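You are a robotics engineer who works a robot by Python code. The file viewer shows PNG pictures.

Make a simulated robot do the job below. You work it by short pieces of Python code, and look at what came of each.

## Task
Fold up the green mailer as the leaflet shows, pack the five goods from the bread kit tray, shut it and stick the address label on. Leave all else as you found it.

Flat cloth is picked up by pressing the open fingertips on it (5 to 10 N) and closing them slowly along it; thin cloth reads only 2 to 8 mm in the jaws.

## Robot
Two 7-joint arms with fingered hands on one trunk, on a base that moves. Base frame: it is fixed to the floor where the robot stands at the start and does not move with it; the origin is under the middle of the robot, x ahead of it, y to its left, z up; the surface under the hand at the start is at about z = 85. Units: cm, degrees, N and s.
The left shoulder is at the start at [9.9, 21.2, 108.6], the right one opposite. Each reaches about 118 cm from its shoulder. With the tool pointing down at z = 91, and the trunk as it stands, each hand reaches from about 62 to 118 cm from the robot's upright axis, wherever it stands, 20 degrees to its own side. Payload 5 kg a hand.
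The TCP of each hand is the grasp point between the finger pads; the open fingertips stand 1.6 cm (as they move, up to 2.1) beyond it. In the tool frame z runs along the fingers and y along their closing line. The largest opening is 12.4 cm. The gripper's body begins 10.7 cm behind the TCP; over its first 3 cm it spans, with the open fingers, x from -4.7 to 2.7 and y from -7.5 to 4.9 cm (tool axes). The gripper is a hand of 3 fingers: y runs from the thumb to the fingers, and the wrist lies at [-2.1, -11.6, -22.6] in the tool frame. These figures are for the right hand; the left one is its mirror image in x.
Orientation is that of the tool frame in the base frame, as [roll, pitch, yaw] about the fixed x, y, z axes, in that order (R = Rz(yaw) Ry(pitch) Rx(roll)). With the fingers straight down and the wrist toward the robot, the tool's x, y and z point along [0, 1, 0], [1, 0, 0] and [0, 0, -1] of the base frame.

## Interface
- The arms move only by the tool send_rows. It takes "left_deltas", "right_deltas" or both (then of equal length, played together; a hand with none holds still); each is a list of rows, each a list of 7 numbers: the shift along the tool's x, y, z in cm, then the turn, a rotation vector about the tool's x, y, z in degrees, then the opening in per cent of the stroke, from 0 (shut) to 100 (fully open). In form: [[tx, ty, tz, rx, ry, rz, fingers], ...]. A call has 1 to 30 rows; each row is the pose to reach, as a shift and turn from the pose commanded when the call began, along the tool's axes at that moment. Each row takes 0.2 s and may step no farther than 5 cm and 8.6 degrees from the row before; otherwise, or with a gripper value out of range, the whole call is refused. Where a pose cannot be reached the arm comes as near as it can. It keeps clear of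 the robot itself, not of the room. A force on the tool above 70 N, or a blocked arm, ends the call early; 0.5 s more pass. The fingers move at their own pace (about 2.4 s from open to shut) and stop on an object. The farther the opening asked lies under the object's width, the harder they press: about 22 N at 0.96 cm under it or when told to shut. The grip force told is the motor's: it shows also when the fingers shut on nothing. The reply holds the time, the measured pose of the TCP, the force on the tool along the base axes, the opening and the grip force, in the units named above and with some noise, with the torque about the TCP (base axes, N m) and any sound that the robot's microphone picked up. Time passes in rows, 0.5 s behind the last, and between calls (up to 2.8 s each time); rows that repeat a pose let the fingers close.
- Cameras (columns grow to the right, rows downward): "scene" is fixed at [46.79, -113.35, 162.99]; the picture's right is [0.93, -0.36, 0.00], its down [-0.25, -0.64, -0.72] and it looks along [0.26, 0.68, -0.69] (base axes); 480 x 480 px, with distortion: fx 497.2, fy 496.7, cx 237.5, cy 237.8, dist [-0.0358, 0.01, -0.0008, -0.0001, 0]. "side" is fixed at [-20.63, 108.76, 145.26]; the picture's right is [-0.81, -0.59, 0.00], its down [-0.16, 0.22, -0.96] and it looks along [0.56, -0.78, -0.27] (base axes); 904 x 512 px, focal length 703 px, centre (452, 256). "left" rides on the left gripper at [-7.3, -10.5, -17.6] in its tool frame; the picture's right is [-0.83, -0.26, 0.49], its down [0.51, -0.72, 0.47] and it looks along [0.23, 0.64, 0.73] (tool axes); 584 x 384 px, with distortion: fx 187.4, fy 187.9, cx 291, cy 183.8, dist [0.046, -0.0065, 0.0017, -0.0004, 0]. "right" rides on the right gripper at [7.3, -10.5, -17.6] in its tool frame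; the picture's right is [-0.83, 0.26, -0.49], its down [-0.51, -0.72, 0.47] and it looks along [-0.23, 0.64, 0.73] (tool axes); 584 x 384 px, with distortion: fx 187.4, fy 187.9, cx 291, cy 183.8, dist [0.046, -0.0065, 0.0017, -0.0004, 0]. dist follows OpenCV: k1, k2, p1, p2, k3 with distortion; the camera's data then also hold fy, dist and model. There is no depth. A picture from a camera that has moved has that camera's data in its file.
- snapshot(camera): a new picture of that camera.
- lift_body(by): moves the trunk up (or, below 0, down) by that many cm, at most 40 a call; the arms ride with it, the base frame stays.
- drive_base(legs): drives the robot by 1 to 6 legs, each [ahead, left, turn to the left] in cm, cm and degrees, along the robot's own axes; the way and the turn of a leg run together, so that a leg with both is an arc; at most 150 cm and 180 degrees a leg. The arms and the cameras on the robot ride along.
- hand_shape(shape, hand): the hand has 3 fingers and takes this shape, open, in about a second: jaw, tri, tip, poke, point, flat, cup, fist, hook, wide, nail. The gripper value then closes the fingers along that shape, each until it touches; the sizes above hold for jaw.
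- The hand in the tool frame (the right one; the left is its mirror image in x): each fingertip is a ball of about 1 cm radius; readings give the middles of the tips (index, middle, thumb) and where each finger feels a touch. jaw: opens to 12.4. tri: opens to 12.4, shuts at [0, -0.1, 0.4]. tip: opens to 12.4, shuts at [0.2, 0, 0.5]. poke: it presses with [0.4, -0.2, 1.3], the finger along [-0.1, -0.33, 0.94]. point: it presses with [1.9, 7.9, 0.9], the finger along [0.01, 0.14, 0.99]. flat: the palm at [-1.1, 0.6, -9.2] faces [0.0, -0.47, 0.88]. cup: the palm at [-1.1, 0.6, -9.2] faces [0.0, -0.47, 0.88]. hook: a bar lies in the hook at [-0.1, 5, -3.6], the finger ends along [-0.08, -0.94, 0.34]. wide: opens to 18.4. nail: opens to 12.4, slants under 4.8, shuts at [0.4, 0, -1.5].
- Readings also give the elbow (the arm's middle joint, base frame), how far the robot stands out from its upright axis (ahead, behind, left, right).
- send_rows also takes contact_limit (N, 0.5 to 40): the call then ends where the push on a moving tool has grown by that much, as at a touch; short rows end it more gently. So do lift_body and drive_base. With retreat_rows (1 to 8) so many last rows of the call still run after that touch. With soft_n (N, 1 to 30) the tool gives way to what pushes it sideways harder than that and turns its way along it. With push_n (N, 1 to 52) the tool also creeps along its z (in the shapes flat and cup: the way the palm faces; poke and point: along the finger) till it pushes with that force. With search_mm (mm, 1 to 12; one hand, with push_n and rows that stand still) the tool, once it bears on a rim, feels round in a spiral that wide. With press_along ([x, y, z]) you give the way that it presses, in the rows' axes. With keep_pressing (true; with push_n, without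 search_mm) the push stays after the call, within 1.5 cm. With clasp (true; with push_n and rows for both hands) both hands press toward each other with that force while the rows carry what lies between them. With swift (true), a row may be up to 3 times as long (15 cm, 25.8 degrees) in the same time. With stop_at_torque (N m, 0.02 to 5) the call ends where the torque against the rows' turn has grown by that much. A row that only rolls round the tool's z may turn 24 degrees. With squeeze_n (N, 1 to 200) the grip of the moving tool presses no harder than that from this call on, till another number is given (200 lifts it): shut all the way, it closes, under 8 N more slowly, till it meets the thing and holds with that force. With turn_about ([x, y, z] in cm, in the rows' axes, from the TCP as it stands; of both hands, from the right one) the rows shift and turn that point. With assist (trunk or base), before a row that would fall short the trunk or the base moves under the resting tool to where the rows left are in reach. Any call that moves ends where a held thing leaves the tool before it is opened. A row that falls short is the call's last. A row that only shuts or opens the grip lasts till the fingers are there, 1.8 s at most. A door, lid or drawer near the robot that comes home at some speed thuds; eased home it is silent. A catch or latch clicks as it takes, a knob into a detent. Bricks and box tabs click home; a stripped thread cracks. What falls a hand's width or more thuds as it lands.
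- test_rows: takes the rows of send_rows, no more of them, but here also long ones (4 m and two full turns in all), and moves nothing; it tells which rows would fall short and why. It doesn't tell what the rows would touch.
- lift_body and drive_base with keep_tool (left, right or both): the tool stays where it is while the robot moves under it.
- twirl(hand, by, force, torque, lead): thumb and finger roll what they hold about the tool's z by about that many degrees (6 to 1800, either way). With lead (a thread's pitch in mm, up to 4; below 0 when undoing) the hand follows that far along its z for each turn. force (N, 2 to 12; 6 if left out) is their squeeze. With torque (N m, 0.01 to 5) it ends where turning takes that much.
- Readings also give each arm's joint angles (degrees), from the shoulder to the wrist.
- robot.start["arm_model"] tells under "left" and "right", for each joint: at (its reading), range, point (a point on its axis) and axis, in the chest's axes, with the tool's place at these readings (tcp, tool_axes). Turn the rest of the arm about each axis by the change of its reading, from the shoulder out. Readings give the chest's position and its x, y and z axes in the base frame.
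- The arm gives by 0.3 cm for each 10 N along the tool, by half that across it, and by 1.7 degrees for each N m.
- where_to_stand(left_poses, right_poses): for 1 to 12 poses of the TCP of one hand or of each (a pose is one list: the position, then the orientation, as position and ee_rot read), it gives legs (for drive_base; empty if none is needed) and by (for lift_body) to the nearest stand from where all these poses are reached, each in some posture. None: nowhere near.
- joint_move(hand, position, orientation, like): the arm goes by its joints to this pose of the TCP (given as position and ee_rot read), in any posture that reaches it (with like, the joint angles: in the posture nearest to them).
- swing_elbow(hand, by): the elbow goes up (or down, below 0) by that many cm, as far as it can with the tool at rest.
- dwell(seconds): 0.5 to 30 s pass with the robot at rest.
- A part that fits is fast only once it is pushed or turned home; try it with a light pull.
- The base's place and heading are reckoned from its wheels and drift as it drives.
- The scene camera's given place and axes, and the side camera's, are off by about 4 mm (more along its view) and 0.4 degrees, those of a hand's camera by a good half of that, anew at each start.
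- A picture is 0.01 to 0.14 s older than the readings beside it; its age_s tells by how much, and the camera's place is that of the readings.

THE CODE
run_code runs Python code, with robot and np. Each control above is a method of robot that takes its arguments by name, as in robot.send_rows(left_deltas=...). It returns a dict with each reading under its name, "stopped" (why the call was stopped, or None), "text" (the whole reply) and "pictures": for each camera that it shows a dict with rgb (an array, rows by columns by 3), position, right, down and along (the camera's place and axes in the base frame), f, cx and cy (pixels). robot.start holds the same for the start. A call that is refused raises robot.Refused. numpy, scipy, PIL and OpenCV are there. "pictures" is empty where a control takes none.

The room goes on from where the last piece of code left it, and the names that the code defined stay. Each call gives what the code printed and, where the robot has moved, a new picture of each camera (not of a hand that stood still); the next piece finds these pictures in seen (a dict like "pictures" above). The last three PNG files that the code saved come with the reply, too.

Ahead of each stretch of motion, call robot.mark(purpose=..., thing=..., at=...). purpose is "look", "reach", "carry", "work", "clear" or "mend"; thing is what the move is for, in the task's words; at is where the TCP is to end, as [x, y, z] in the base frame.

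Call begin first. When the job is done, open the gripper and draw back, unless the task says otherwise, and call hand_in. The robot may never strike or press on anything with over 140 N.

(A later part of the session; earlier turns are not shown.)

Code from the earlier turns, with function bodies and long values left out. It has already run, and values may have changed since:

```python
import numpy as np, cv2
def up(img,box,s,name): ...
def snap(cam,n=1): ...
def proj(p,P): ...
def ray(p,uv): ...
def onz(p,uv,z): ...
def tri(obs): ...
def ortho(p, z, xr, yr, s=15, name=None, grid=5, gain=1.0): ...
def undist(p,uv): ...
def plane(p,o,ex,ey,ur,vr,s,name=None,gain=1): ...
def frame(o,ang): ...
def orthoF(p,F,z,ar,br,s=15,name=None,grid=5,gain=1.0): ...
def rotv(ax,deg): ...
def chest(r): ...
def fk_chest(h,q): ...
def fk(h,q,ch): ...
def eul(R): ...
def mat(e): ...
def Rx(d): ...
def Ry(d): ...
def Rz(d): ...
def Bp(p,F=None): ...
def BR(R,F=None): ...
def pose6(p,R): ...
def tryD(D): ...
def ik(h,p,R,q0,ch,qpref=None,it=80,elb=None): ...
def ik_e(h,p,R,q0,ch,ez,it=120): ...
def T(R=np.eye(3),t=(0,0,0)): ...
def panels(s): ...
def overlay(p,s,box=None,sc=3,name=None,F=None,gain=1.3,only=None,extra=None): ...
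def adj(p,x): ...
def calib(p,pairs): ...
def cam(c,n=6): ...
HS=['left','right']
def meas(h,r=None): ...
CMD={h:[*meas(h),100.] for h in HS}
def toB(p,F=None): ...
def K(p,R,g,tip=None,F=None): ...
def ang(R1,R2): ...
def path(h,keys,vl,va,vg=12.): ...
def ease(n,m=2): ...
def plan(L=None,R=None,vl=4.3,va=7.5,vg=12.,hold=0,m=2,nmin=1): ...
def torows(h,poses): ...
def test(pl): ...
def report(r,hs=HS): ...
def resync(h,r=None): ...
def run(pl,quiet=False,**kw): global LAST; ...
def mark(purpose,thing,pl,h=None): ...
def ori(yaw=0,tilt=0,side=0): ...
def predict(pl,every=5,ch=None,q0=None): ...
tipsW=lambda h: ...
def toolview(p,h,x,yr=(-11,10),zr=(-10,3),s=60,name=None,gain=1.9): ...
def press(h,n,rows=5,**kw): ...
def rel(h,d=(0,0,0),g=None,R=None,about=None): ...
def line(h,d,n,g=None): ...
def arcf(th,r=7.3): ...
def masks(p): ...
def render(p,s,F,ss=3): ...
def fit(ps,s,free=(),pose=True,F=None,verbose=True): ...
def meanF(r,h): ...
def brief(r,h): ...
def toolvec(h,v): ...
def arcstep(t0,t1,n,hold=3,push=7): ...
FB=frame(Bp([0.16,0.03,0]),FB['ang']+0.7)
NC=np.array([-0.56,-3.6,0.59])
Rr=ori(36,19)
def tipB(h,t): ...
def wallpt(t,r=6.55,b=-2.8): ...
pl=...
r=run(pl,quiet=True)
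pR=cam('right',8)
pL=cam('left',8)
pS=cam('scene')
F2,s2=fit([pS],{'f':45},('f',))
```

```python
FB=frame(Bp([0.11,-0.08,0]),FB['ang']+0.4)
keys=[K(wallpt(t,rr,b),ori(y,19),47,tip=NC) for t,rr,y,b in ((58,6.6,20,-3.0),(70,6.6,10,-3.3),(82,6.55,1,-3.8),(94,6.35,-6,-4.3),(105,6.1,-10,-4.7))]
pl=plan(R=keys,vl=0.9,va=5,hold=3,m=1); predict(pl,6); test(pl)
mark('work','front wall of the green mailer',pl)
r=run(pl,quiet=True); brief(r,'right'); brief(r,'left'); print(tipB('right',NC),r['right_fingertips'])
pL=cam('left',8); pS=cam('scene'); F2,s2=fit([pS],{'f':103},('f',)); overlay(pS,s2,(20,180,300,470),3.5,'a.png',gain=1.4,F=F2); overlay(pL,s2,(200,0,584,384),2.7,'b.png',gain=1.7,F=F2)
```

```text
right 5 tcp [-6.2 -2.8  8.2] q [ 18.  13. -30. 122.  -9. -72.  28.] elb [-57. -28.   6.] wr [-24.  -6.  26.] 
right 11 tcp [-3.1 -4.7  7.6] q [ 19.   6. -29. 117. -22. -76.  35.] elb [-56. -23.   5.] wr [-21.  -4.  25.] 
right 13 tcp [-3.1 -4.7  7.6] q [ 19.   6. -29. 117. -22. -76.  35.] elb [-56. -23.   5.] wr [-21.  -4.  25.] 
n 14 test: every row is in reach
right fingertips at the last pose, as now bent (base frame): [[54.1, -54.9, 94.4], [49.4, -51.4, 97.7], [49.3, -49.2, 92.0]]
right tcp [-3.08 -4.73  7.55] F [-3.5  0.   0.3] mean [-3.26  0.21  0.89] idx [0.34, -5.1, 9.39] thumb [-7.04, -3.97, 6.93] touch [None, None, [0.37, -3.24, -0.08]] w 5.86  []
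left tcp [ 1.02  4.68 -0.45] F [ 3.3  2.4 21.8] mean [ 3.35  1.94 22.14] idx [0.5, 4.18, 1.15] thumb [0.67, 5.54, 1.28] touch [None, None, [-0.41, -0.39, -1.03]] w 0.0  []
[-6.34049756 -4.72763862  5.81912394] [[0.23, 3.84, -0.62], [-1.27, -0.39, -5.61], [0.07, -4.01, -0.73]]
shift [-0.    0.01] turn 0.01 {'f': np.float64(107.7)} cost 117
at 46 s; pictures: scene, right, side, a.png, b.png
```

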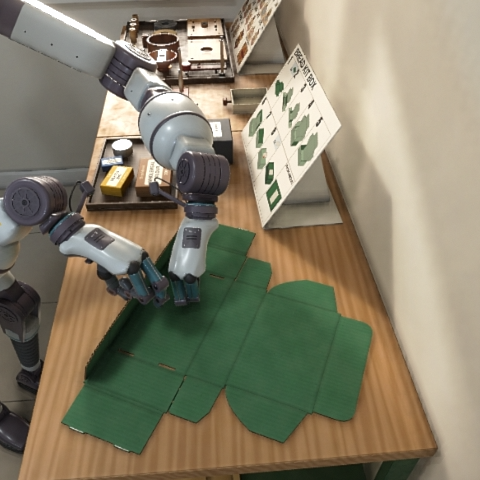

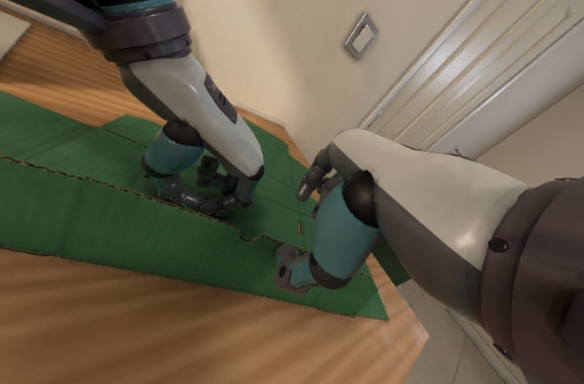

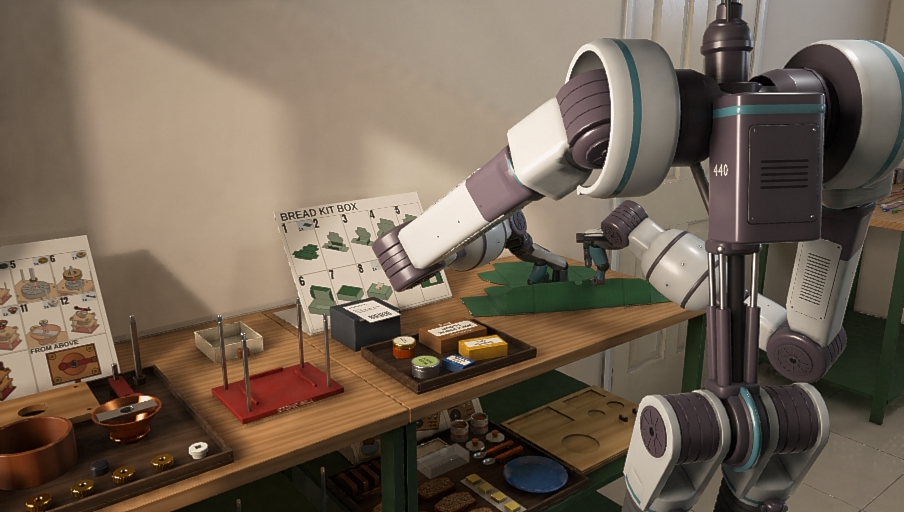

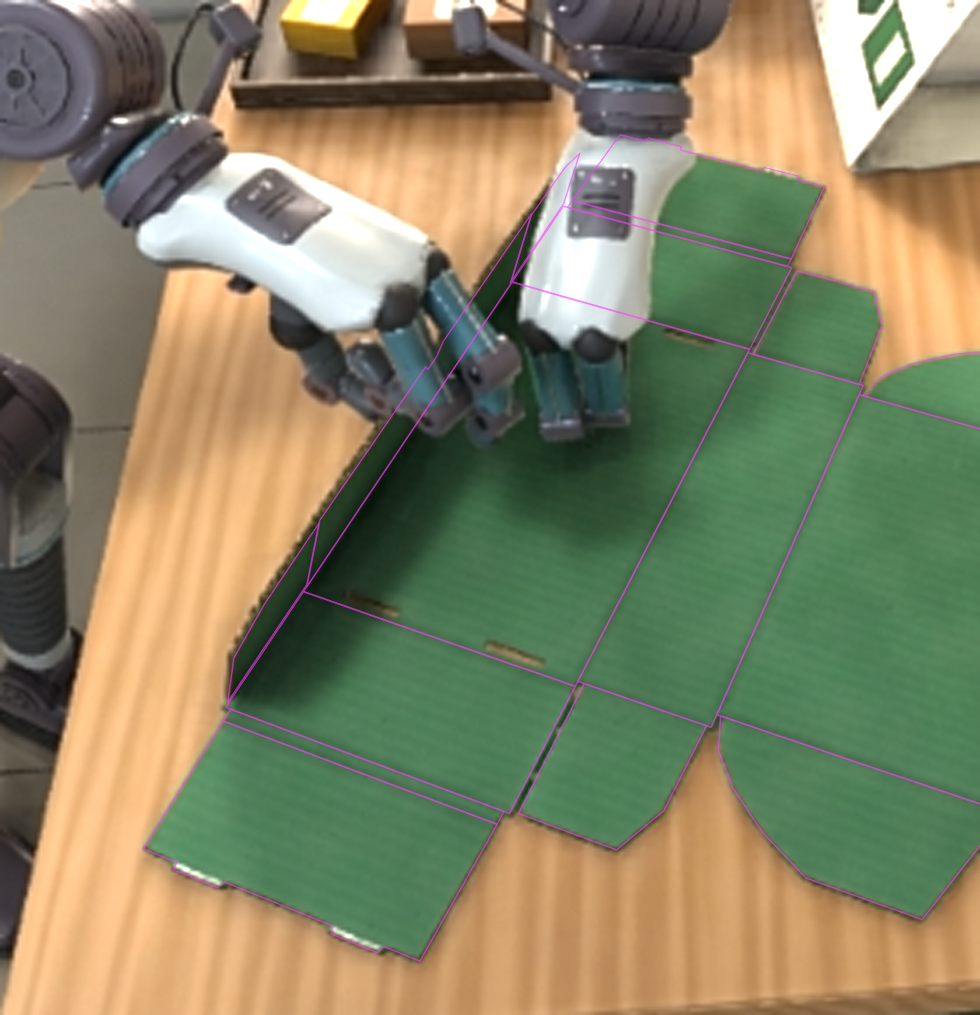

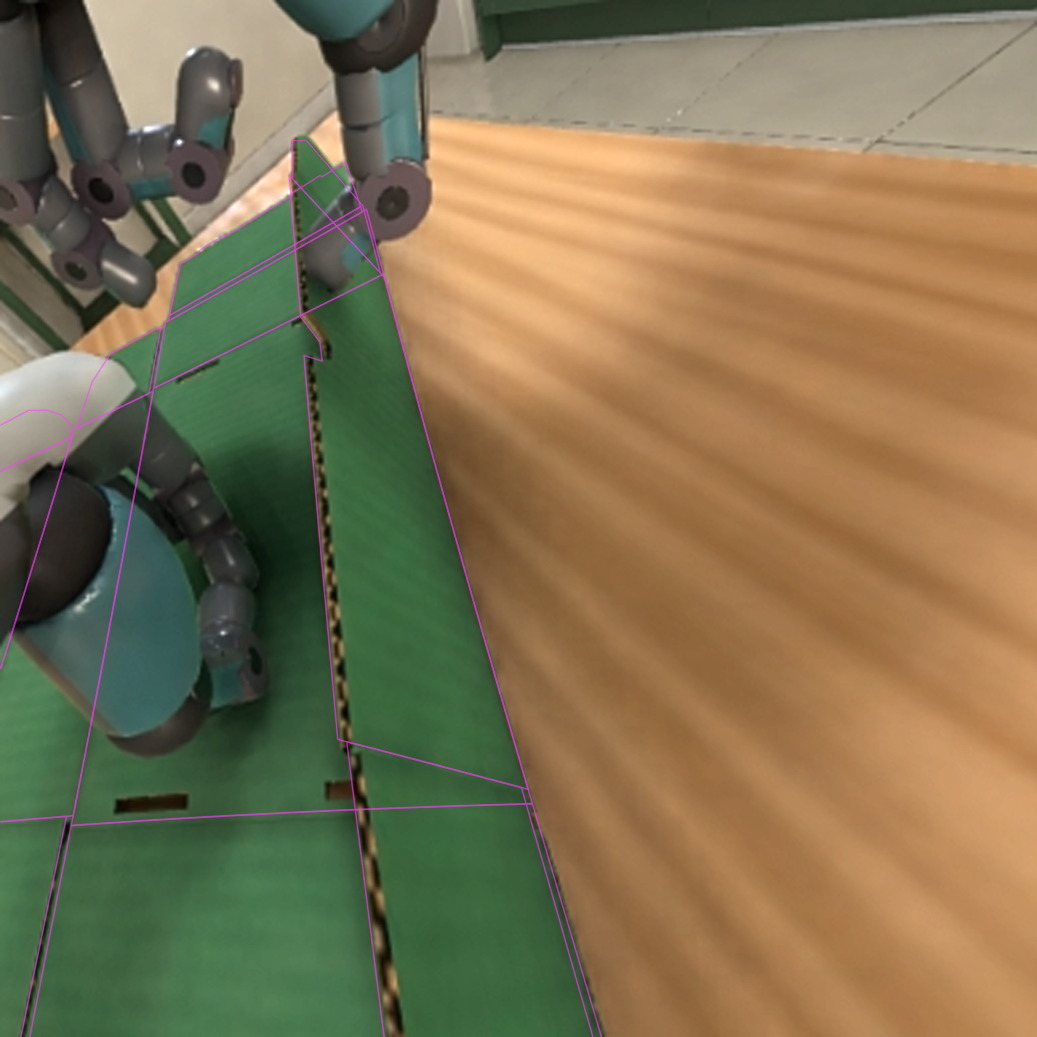

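```python
pl=plan(R=[K(wallpt(90,6.3,-5.2),ori(-6,19),47,tip=NC),K(wallpt(70,6.8,-6),ori(0,19),47,tip=NC)],vl=1.5,m=1)
mark('clear','front wall of the green mailer',pl)
r=run(pl,quiet=True); brief(r,'right'); brief(r,'left')
pL=cam('left',8); pS=cam('scene'); F2,s2=fit([pS],{'f':90},('f',)); overlay(pL,{'f':90},(200,0,584,384),2.7,'b.png',gain=1.7,F=F2)
```

```text
right tcp [-7.08 -5.39  8.29] F [-1.   0.3  1.5] mean None idx [-3.65, -5.15, 10.13] thumb [-11.03, -5.22, 7.73] touch [None, None, [0.26, -3.38, 0.02]] w 5.86  []
left tcp [ 1.02  4.68 -0.46] F [ 1.2  1.8 21.8] mean None idx [0.5, 4.18, 1.14] thumb [0.67, 5.54, 1.27] touch [None, None, [-0.43, -0.42, -0.95]] w 0.0  []
shift [-0.    0.01] turn 0.01 {'f': np.float64(75.7)} cost 143
at 47 s; pictures: scene, right, side, b.png
```

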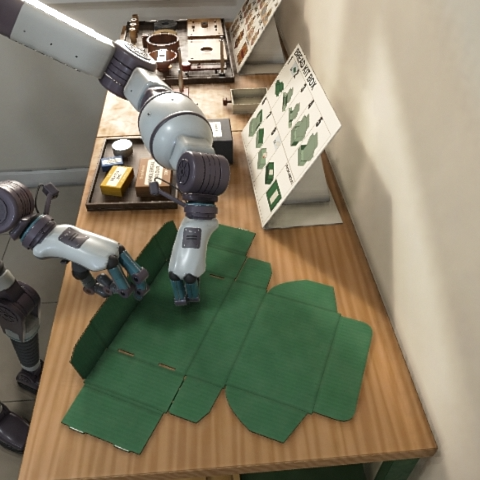

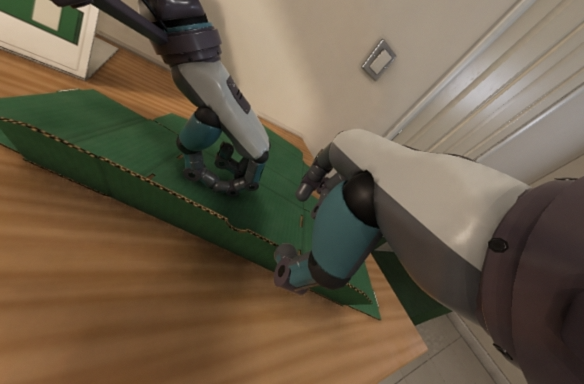

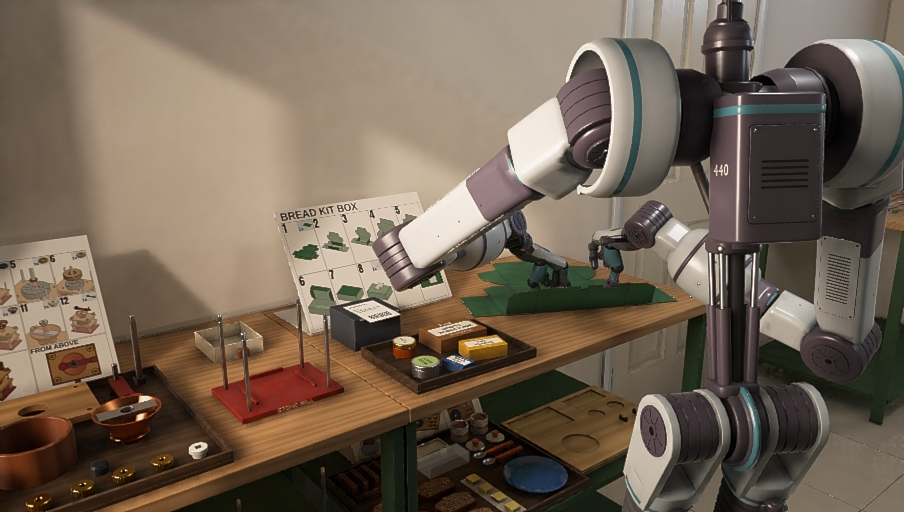

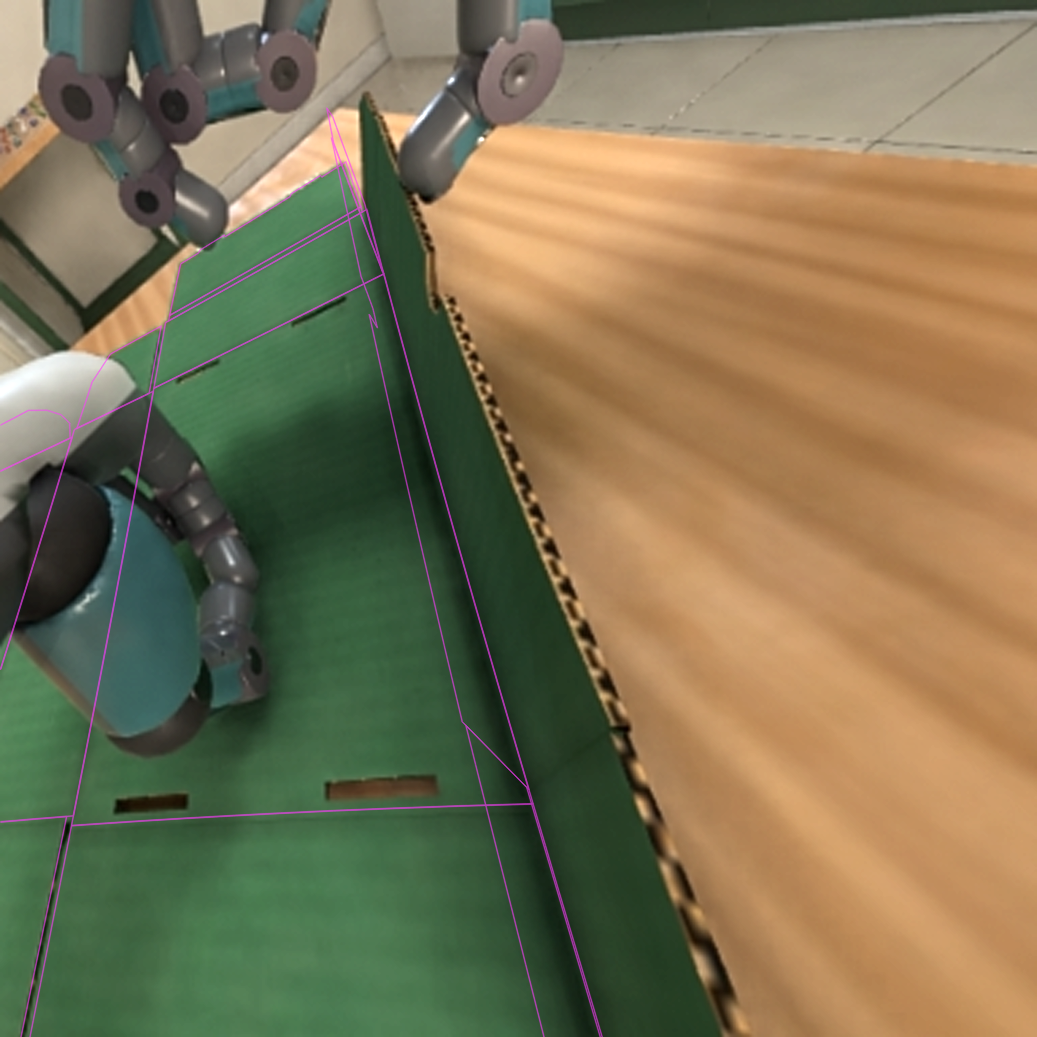

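```python
r=robot.dwell(seconds=1.5); LAST=r; brief(r,'right'); brief(r,'left'); print(r['text'])
overlay(pL,{'f':73},(300,0,584,384),2.7,'b.png',gain=1.7,F=F2)
```

```text
right tcp [-7.07 -5.39  8.31] F [-0.9  1.5  1. ] mean [-1.06  0.8   0.38] idx [-3.64, -5.16, 10.15] thumb [-11.09, -5.33, 7.69] touch [None, None, [0.05, -3.53, 0.0]] w 5.81  []
left tcp [ 1.02  4.68 -0.45] F [ 1.8  1.3 21.5] mean [ 2.65  1.4  22.34] idx [0.5, 4.18, 1.15] thumb [0.67, 5.54, 1.28] touch [None, None, [-0.43, -0.41, -0.92]] w 0.0  []
clock: 48.6
left_position: [61.03, -48.0, 84.55]
left_ee_rot: [176.0, 0.0, -25.3]
left_wrist_force: [2.2, -0.2, 21.5]
left_mean force: [2.91, -0.7, 22.34]
left_still pressing with: 22
left_torque: [0.14, 0.05, -0.03]
left_width: 0.0
left_gripper_force: 21.8
left_shape: nail
left_fingertips: [[-0.64, 0.45, -1.57], [1.35, -0.33, -7.15], [-0.1, -0.8, -1.79]]
left_touch: [-, -, [-0.43, -0.41, -0.92]]
left_joint angles: [52.9, 36.5, -58.7, 89.0, 77.2, -53.7, -36.1]
left_elbow: [63.36, 7.17, 108.89]
right_position: [48.3, -50.21, 93.31]
right_ee_rot: [161.0, 0.0, 48.6]
right_wrist_force: [0.3, 1.7, 1.0]
right_mean force: [-0.27, 1.3, 0.38]
right_torque: [0.05, 0.04, -0.02]
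right_width: 5.81
right_gripper_force: 0.0
right_shape: nail
right_fingertips: [[0.23, 3.84, -0.62], [-1.27, -0.39, -5.61], [0.06, -4.01, -0.72]]
right_touch: [-, -, [0.05, -3.53, 0.0]]
right_joint angles: [19.2, 19.1, -34.0, 123.3, -10.7, -74.3, 37.6]
right_elbow: [-6.87, -38.8, 92.49]
trunk travel left (down, up): [-55.3, 1.1]
robot x, y, heading: [8.8, -5.4, -44.3]
stands out: [71.5, 26.0, 56.8, 43.6]
chest position: [8.18, -4.82, 137.3]
chest axes: [[0.7052, -0.6906, -0.1604], [0.6997, 0.7145, 0.0], [0.1146, -0.1122, 0.9871]]
at 49 s; pictures: scene, side, b.png
```

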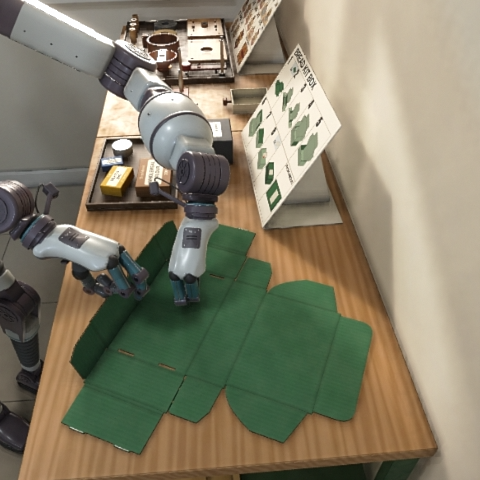

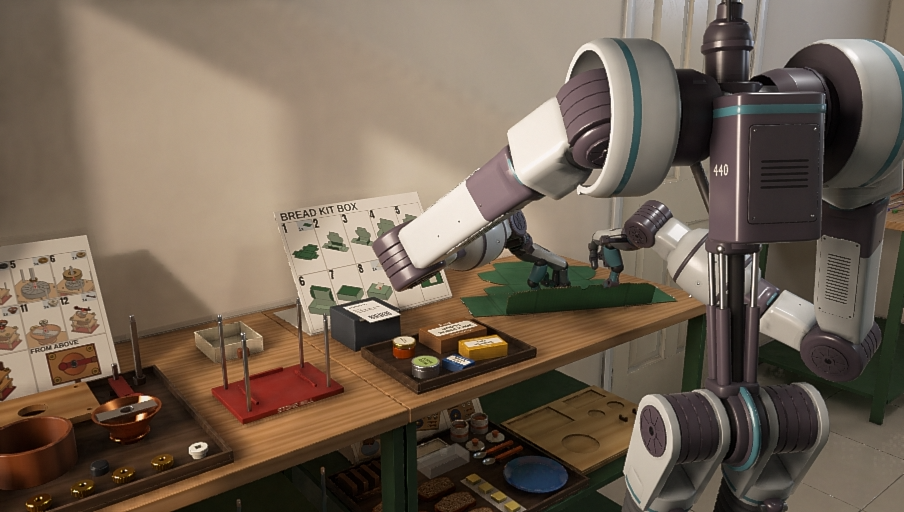

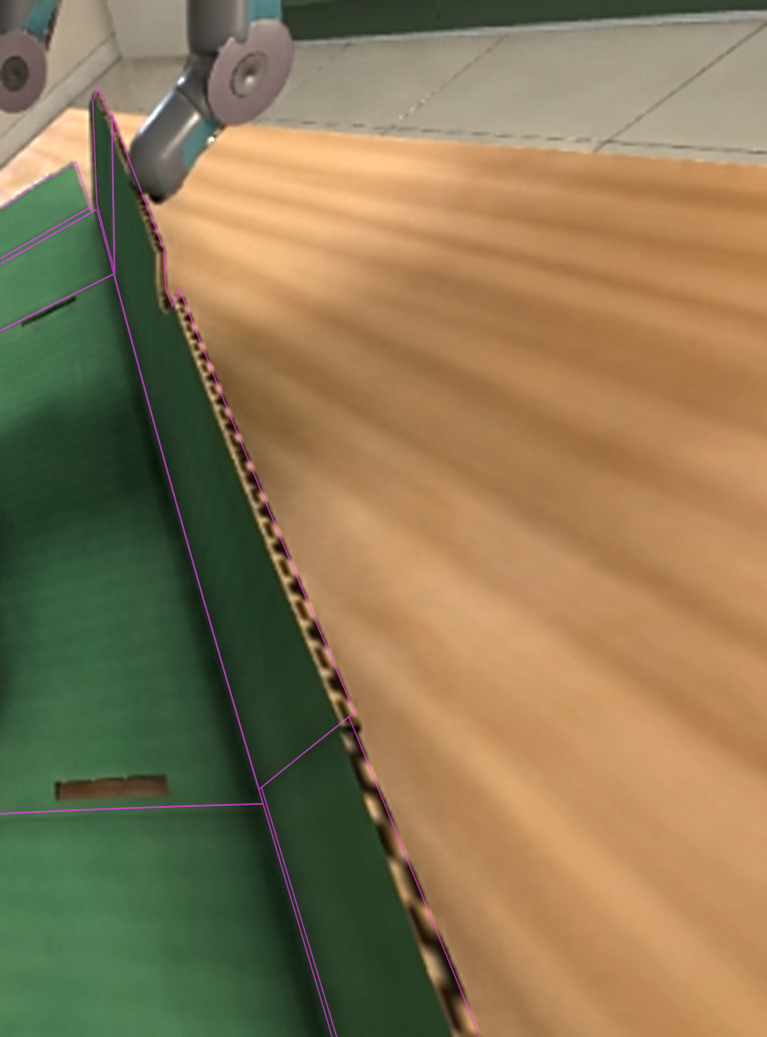

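```python
robot.mark(purpose='work',thing='front wall of the green mailer',at=[round(float(x),1) for x in Bp([0,-6.5,5])])
resync('left')
pl={'left':[rel('left',R=Rz(t),about=[-0.43,-0.41,-0.95]) for t in (-5,-11,-16)]}
r=run(pl,quiet=True,push_n=22,keep_pressing=True); brief(r,'left')
keys=[K(wallpt(t,rr,b),ori(y,19),47,tip=NC) for t,rr,y,b in ((85,6.5,-2,-6.2),(100,6.15,-4,-6.5),(115,6.0,-5,-6.5),(130,5.9,-5,-6.5),(141,5.9,-5,-6.5))]
pl=plan(R=keys,vl=1.4,va=5,hold=4,m=1); predict(pl,20)
r=run(pl,quiet=True); brief(r,'right'); brief(r,'left'); print(tipB('right',NC))
pL=cam('left',8); pS=cam('scene'); overlay(pL,{'f':143},(200,0,584,384),2.5,'b.png',gain=1.7)
```

```text
left tcp [ 0.75  4.74 -0.38] F [-1.4  2.6 21. ] mean None idx [0.1, 4.41, 1.21] thumb [0.64, 5.67, 1.34] touch [None, None, [-0.41, -0.37, -0.98]] w 0.0  []
right 10 tcp [-0.1 -6.2  5.4] q [ 24.  15. -33. 112. -13. -71.  40.] elb [-52. -31.   8.] wr [-18.  -7.  23.] 
right tcp [-0.35 -6.21  5.75] F [-7.5 -0.7  3.2] mean [-6.76  0.16  5.13] idx [3.1, -6.27, 7.56] thumb [-4.37, -5.81, 5.23] touch [None, None, [-0.48, -3.83, 0.52]] w 5.83  []
left tcp [ 0.75  4.73 -0.38] F [ 1.7  3.5 21. ] mean [ 0.71  2.87 20.89] idx [0.09, 4.4, 1.21] thumb [0.64, 5.66, 1.35] touch [None, None, [-0.4, -0.42, -0.96]] w 0.0  []
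[-3.60546783 -6.50189365  4.04061876]
at 52 s; pictures: scene, right, left, side, b.png
```

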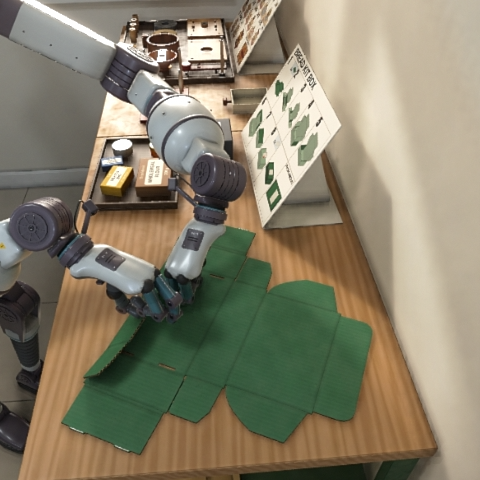

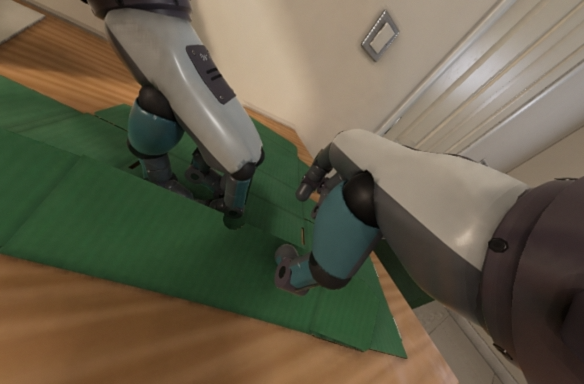

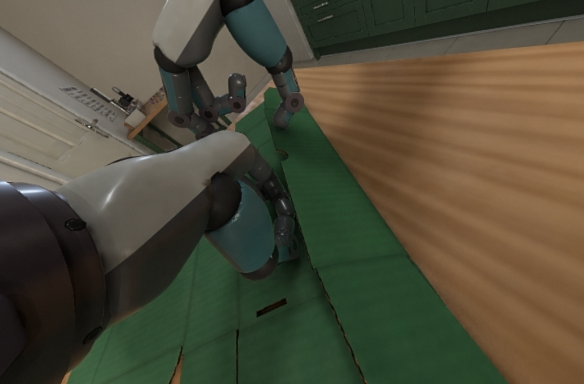

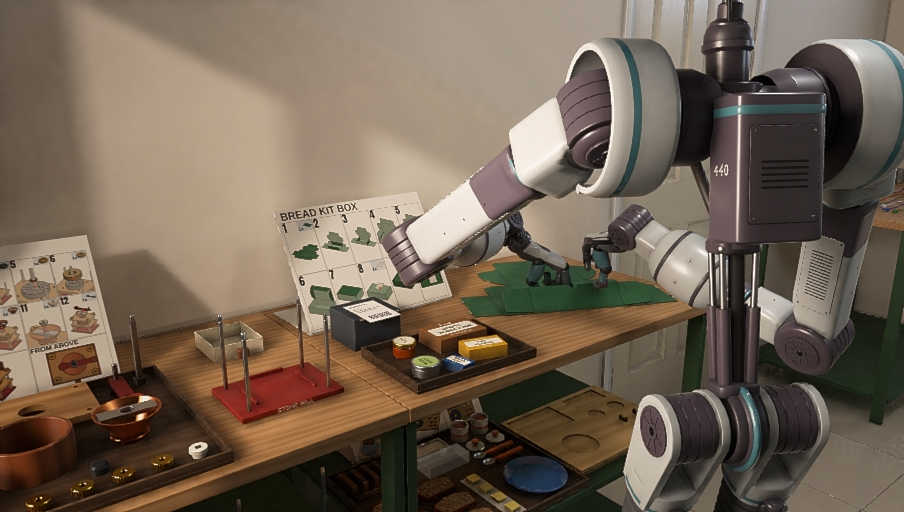

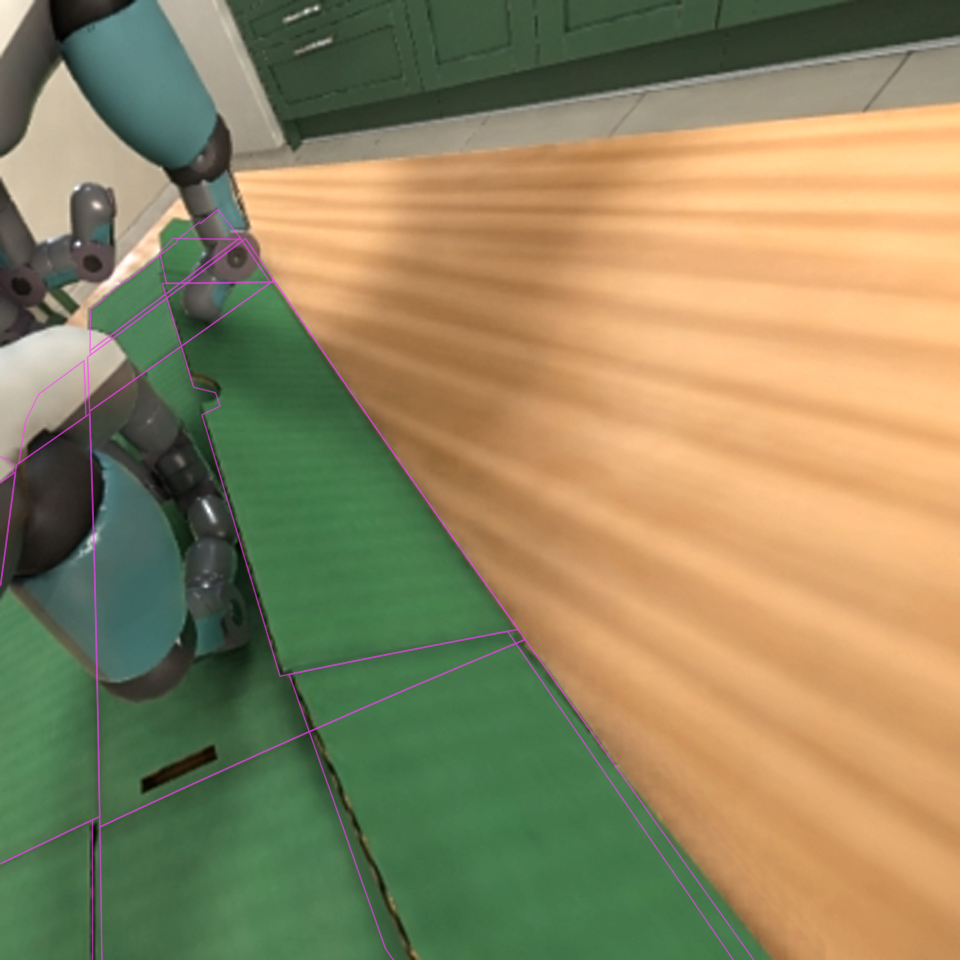

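```python
keys=[K(wallpt(t,rr,b),ori(y,19),47,tip=NC) for t,rr,y,b in ((125,6.0,-4,-6.5),(105,6.2,-2,-6.8),(85,6.6,2,-7.3),(72,7.8,6,-8))]
pl=plan(R=keys,vl=2.2,va=5,m=1); mark('clear','front wall of the green mailer',pl)
r=run(pl,quiet=True); brief(r,'right'); brief(r,'left')
pL=cam('left',8); pS=cam('scene'); pR=cam('right'); F2,s2=fit([pS],{'f':90},('f','fl','fr')); overlay(pL,s2,(200,0,584,384),2.5,'b.png',gain=1.7,F=F2); overlay(pR,s2,(0,0,584,384),2,'a.png',gain=1.7,F=F2)
```

```text
right tcp [-7.17 -7.07  9.14] F [-0.1 -0.1 -0.1] mean None idx [-3.79, -6.48, 10.99] thumb [-11.19, -7.41, 8.58] touch None w 5.83  []
left tcp [ 0.76  4.73 -0.38] F [-0.5  3.  22.3] mean None idx [0.11, 4.4, 1.21] thumb [0.65, 5.66, 1.35] touch [None, None, [-0.38, -0.33, -0.93]] w 0.0  []
shift [ 0.02 -0.  ] turn 0.03 {'f': np.float64(73.1), 'fl': np.float64(-2.5), 'fr': np.float64(0.5)} cost 147
at 54 s; pictures: scene, right, side, b.png, a.png
```

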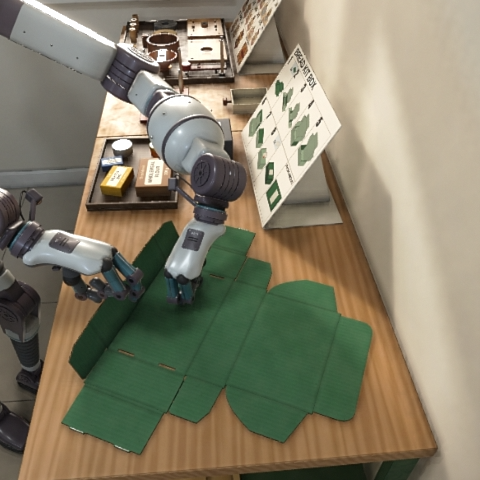

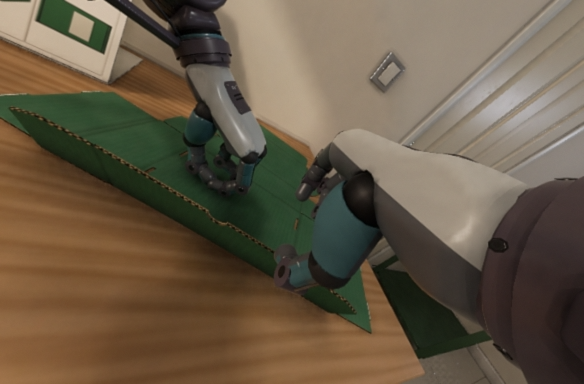

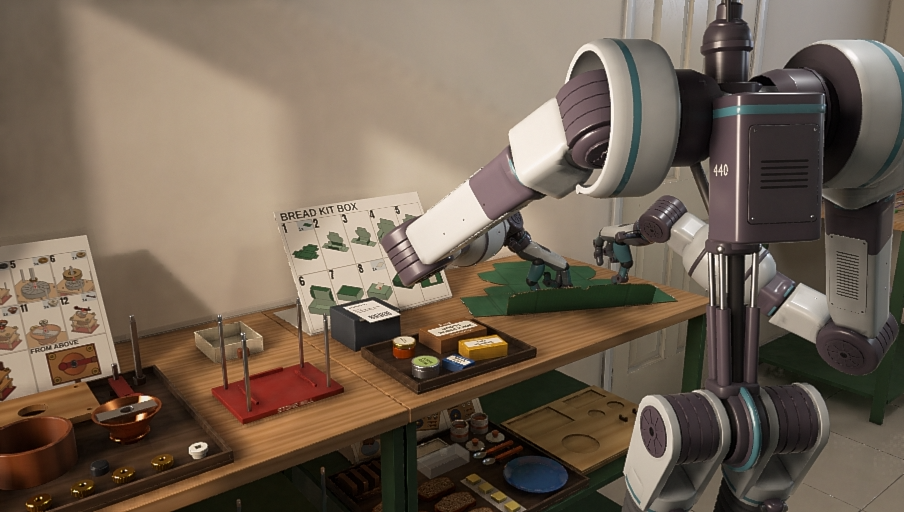

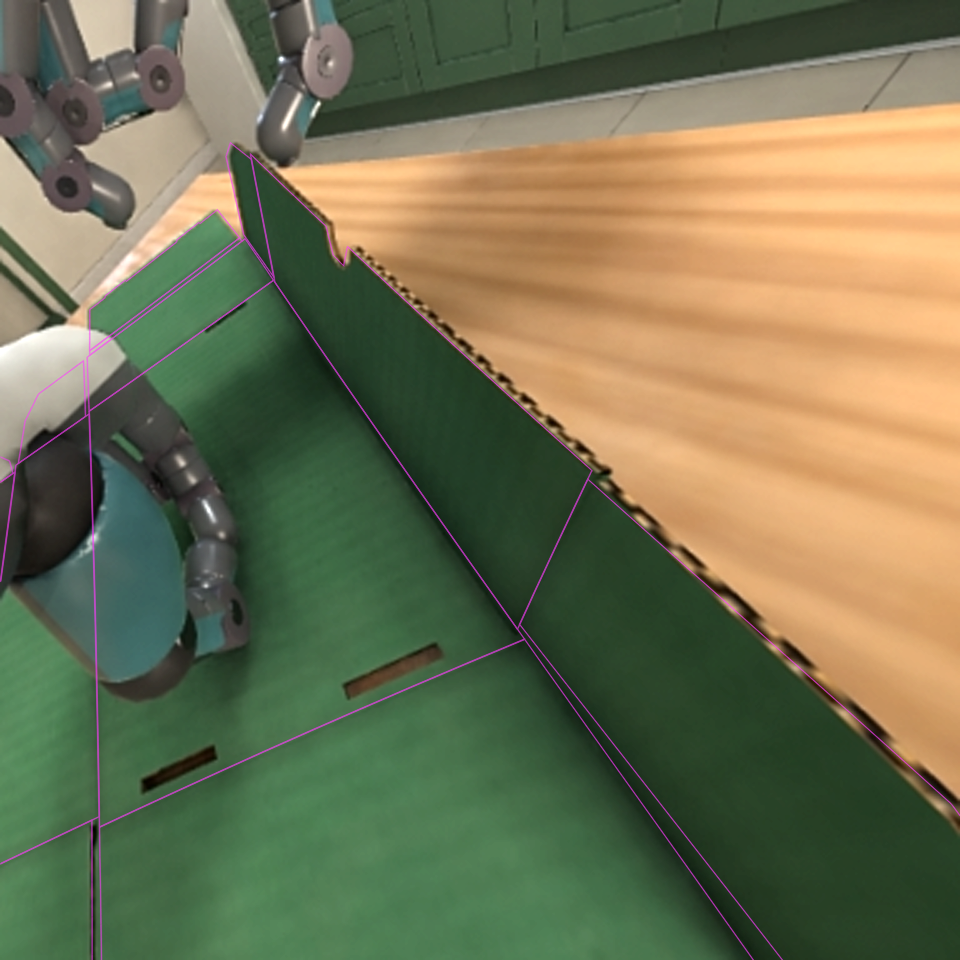

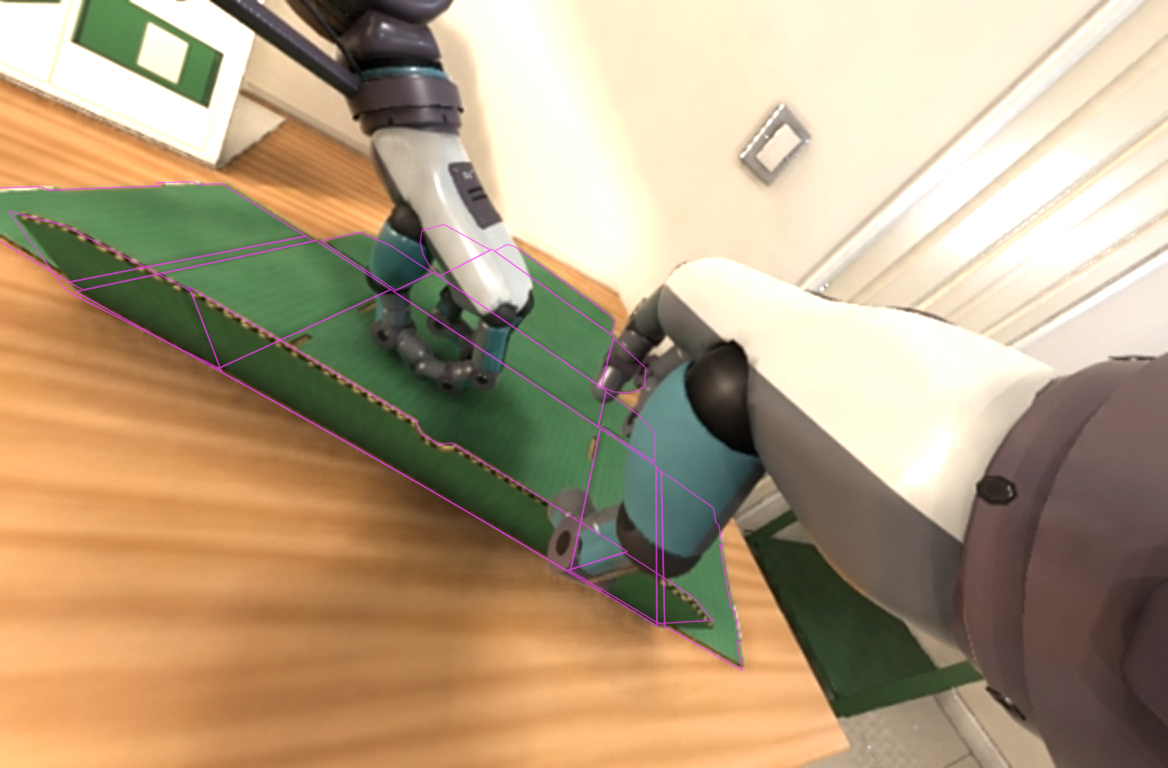

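```python
ST={'f':72}
resync('left'); resync('right')
LT=np.array([-0.4,-0.4,-0.5])
plA=plan(L=[K([0.4,5,1.5],ori(-85,4),0,tip=LT),K([-1.5,2.5,1.8],ori(-48,6),0,tip=LT)],R=[K([-10,-10,10],ori(20,19),47,tip=NC),K([0,-22,12],ori(65,19),47,tip=NC)])
predict(plA,4); test(plA)
qe={}
for h in HS:
    q=np.array(LAST[h+'_joint angles'])
    for p,R,g in plA[h]: q=ik(h,p,R,q,chest(LAST),it=15)[0]
    qe[h]=q
chN=(np.array([8.8,-5.4,133.2])+Rz(-44.3)@np.array([13+2.0,-8,0]),Rz(-44.3)@Ry(17))
for h in HS:
    q=qe[h]
    for u in np.linspace(0,1,8):
        c0=chest(LAST); cc=(c0[0]*(1-u)+chN[0]*u,Rz(-44.3)@Ry(9.3+7.7*u)); q,ep,er,pts=ik(h,*plA[h][-1][:2],q,cc,it=20)
    qe[h]=q; print(h,q.round(0),toB(pts[3]).round(0),ep)
sv=dict(CMD); CMD['right']=list(plA['right'][-1])
plB=plan(R=[K([16,-21,6],ori(100,19),47,tip=NC),K([24,-18.3,0.2],ori(114,19),47,tip=NC)]); predict(plB,3,chN,qe)
CMD.update(sv)
ps=cam('side'); pc=cam('scene')
up(ps['rgb'],(190,280,370,430),6,'a.png')
```

```text
left 3 tcp [0.7 4.3 1.2] q [ 54.  37. -59.  90.  78. -55. -35.] elb [-33.  48.  25.] wr [-1. 18. 23.] 
left 7 tcp [-0.4  2.9  1.3] q [ 49.  38. -58. 100.  53. -51.  -1.] elb [-36.  49.  23.] wr [-7. 15. 23.] 
left 9 tcp [-0.9  2.4  1.3] q [ 47.  37. -56. 102.  46. -52.   8.] elb [-37.  48.  22.] wr [-9. 14. 23.] 
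right 3 tcp [-6.9 -9.5 12.3] q [ 26.  37. -31. 124.  29. -59.  18.] elb [-54. -47.  15.] wr [-22. -20.  30.] 
right 7 tcp [ -1.4 -16.5  13.7] q [ 42.  48. -38. 104.  84. -50. -32.] elb [-48. -55.  25.] wr [ -9. -33.  31.] 
right 9 tcp [  0.8 -18.9  13.7] q [ 46.  47. -38.  96.  95. -56. -46.] elb [-45. -54.  26.] wr [ -5. -36.  31.] 
n 10 test: every row is in reach
left fingertips at the last pose, as now bent (base frame): [[57.3, -48.7, 87.4], [59.3, -47.3, 92.8], [57.9, -47.4, 87.5]]
right fingertips at the last pose, as now bent (base frame): [[48.5, -64.0, 100.5], [43.9, -67.7, 103.8], [41.6, -67.1, 98.1]]
left [ 41.  55. -50. 127.  42. -52.  16.] [-33.  51.  22.] 4.388069660459072e-06
right [ 44.  54. -37. 124.  80. -51. -22.] [-37. -66.  22.] 2.4252882707744393e-05
right 2 tcp [  6.3 -18.7  12.2] q [ 52.  46. -40. 109.  96. -62. -46.] elb [-30. -62.  21.] wr [  5. -37.  30.] 
right 5 tcp [ 15.9 -17.8   7.1] q [ 65.  31. -46.  77. 105. -83. -76.] elb [-19. -52.  21.] wr [ 22. -35.  25.] 
right 8 tcp [ 22.2 -15.6   1.9] q [ 74.  17. -51.  47. 104. -94. -97.] elb [-11. -42.  24.] wr [ 32. -31.  19.]
at 54 s; pictures: scene, side, a.png
```

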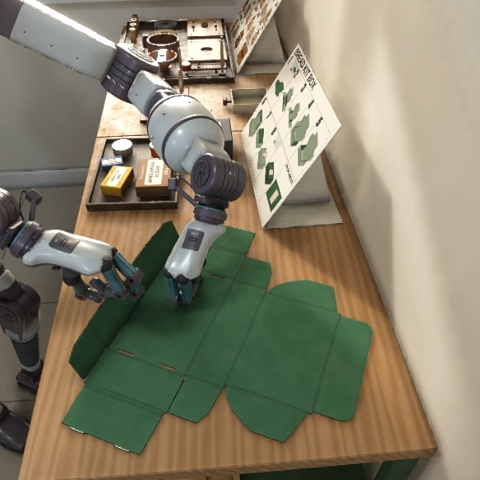

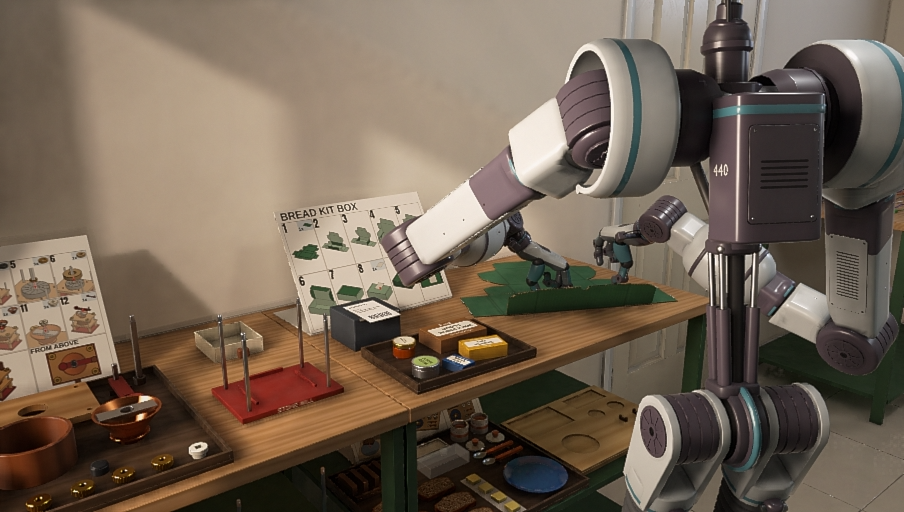

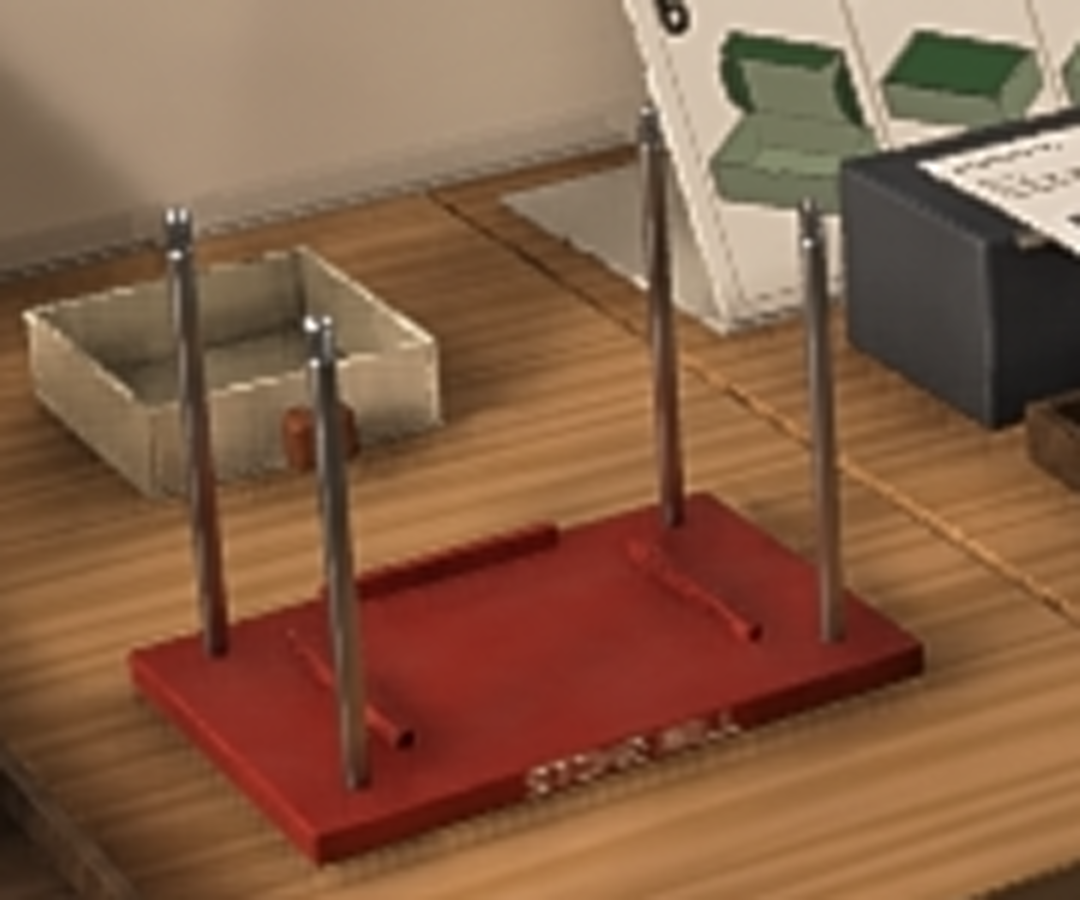

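```python
PINS=[]
for (bx,by),(tx,ty) in (((833,638),(808,202)),((672,522),(647,110)),((358,785),(318,318)),((215,652),(177,210))):
    b0=onz(ps,[(190+bx/6,280+by/6)],86.2)[0]; d=ray(ps,[(190+tx/6,280+ty/6)])[0]
    t=np.linalg.norm((b0-ps['position'])[:2])/np.linalg.norm(d[:2]); top=ps['position']+d*t; PINS.append(top); print(top.round(1),toB(top).round(1))
mark('reach','lid and back wall of the green mailer',plA,'right'); r=run(plA)
```

```text
[ 69.1  24.  100.7] [-40.5  64.   15.7]
[ 79.7  20.9 100.7] [-30.5  68.7  15.7]
[ 73.3  38.9 100.8] [-47.2  78.   15.8]
[ 83.9  35.8 100.8] [-37.2  82.7  15.8]
t 57.1 stopped: None
left tcp [-1.15  2.52  0.71] lag [0. 0. 0.] 0.0 F [0.2 1.5 0. ] w 0.0 gf 21.4 elb [-37.  48.  21.] q [46, 37, -56, 102, 46, -52, 8]
   tips [[-0.7, 0.43, -1.57], [1.27, -0.35, -6.89], [-0.17, -0.75, -1.64]] box [[-1.47, 1.84, 2.32], [-0.85, 4.12, 7.53], [-1.87, 3.07, 2.27]]
right tcp [  0.83 -18.88  13.5 ] lag [-0.02 -0.03 -0.23] 0.1 F [0.4 0.6 1. ] w 5.83 gf 0.0 elb [-45. -53.  25.] q [45, 46, -37, 96, 94, -57, -47]
   tips [[0.23, 3.84, -0.62], [-1.27, -0.39, -5.61], [0.07, -4.0, -0.8]] box [[2.06, -15.68, 15.34], [1.04, -21.41, 18.68], [-0.94, -22.52, 12.95]]
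   >> left joints allow a turn about the tool's z of: [190.0, -140.0]
   >> right joints allow a turn about the tool's z of: [190.0, -150.0]
at 57 s; pictures: scene, right, left, side
```

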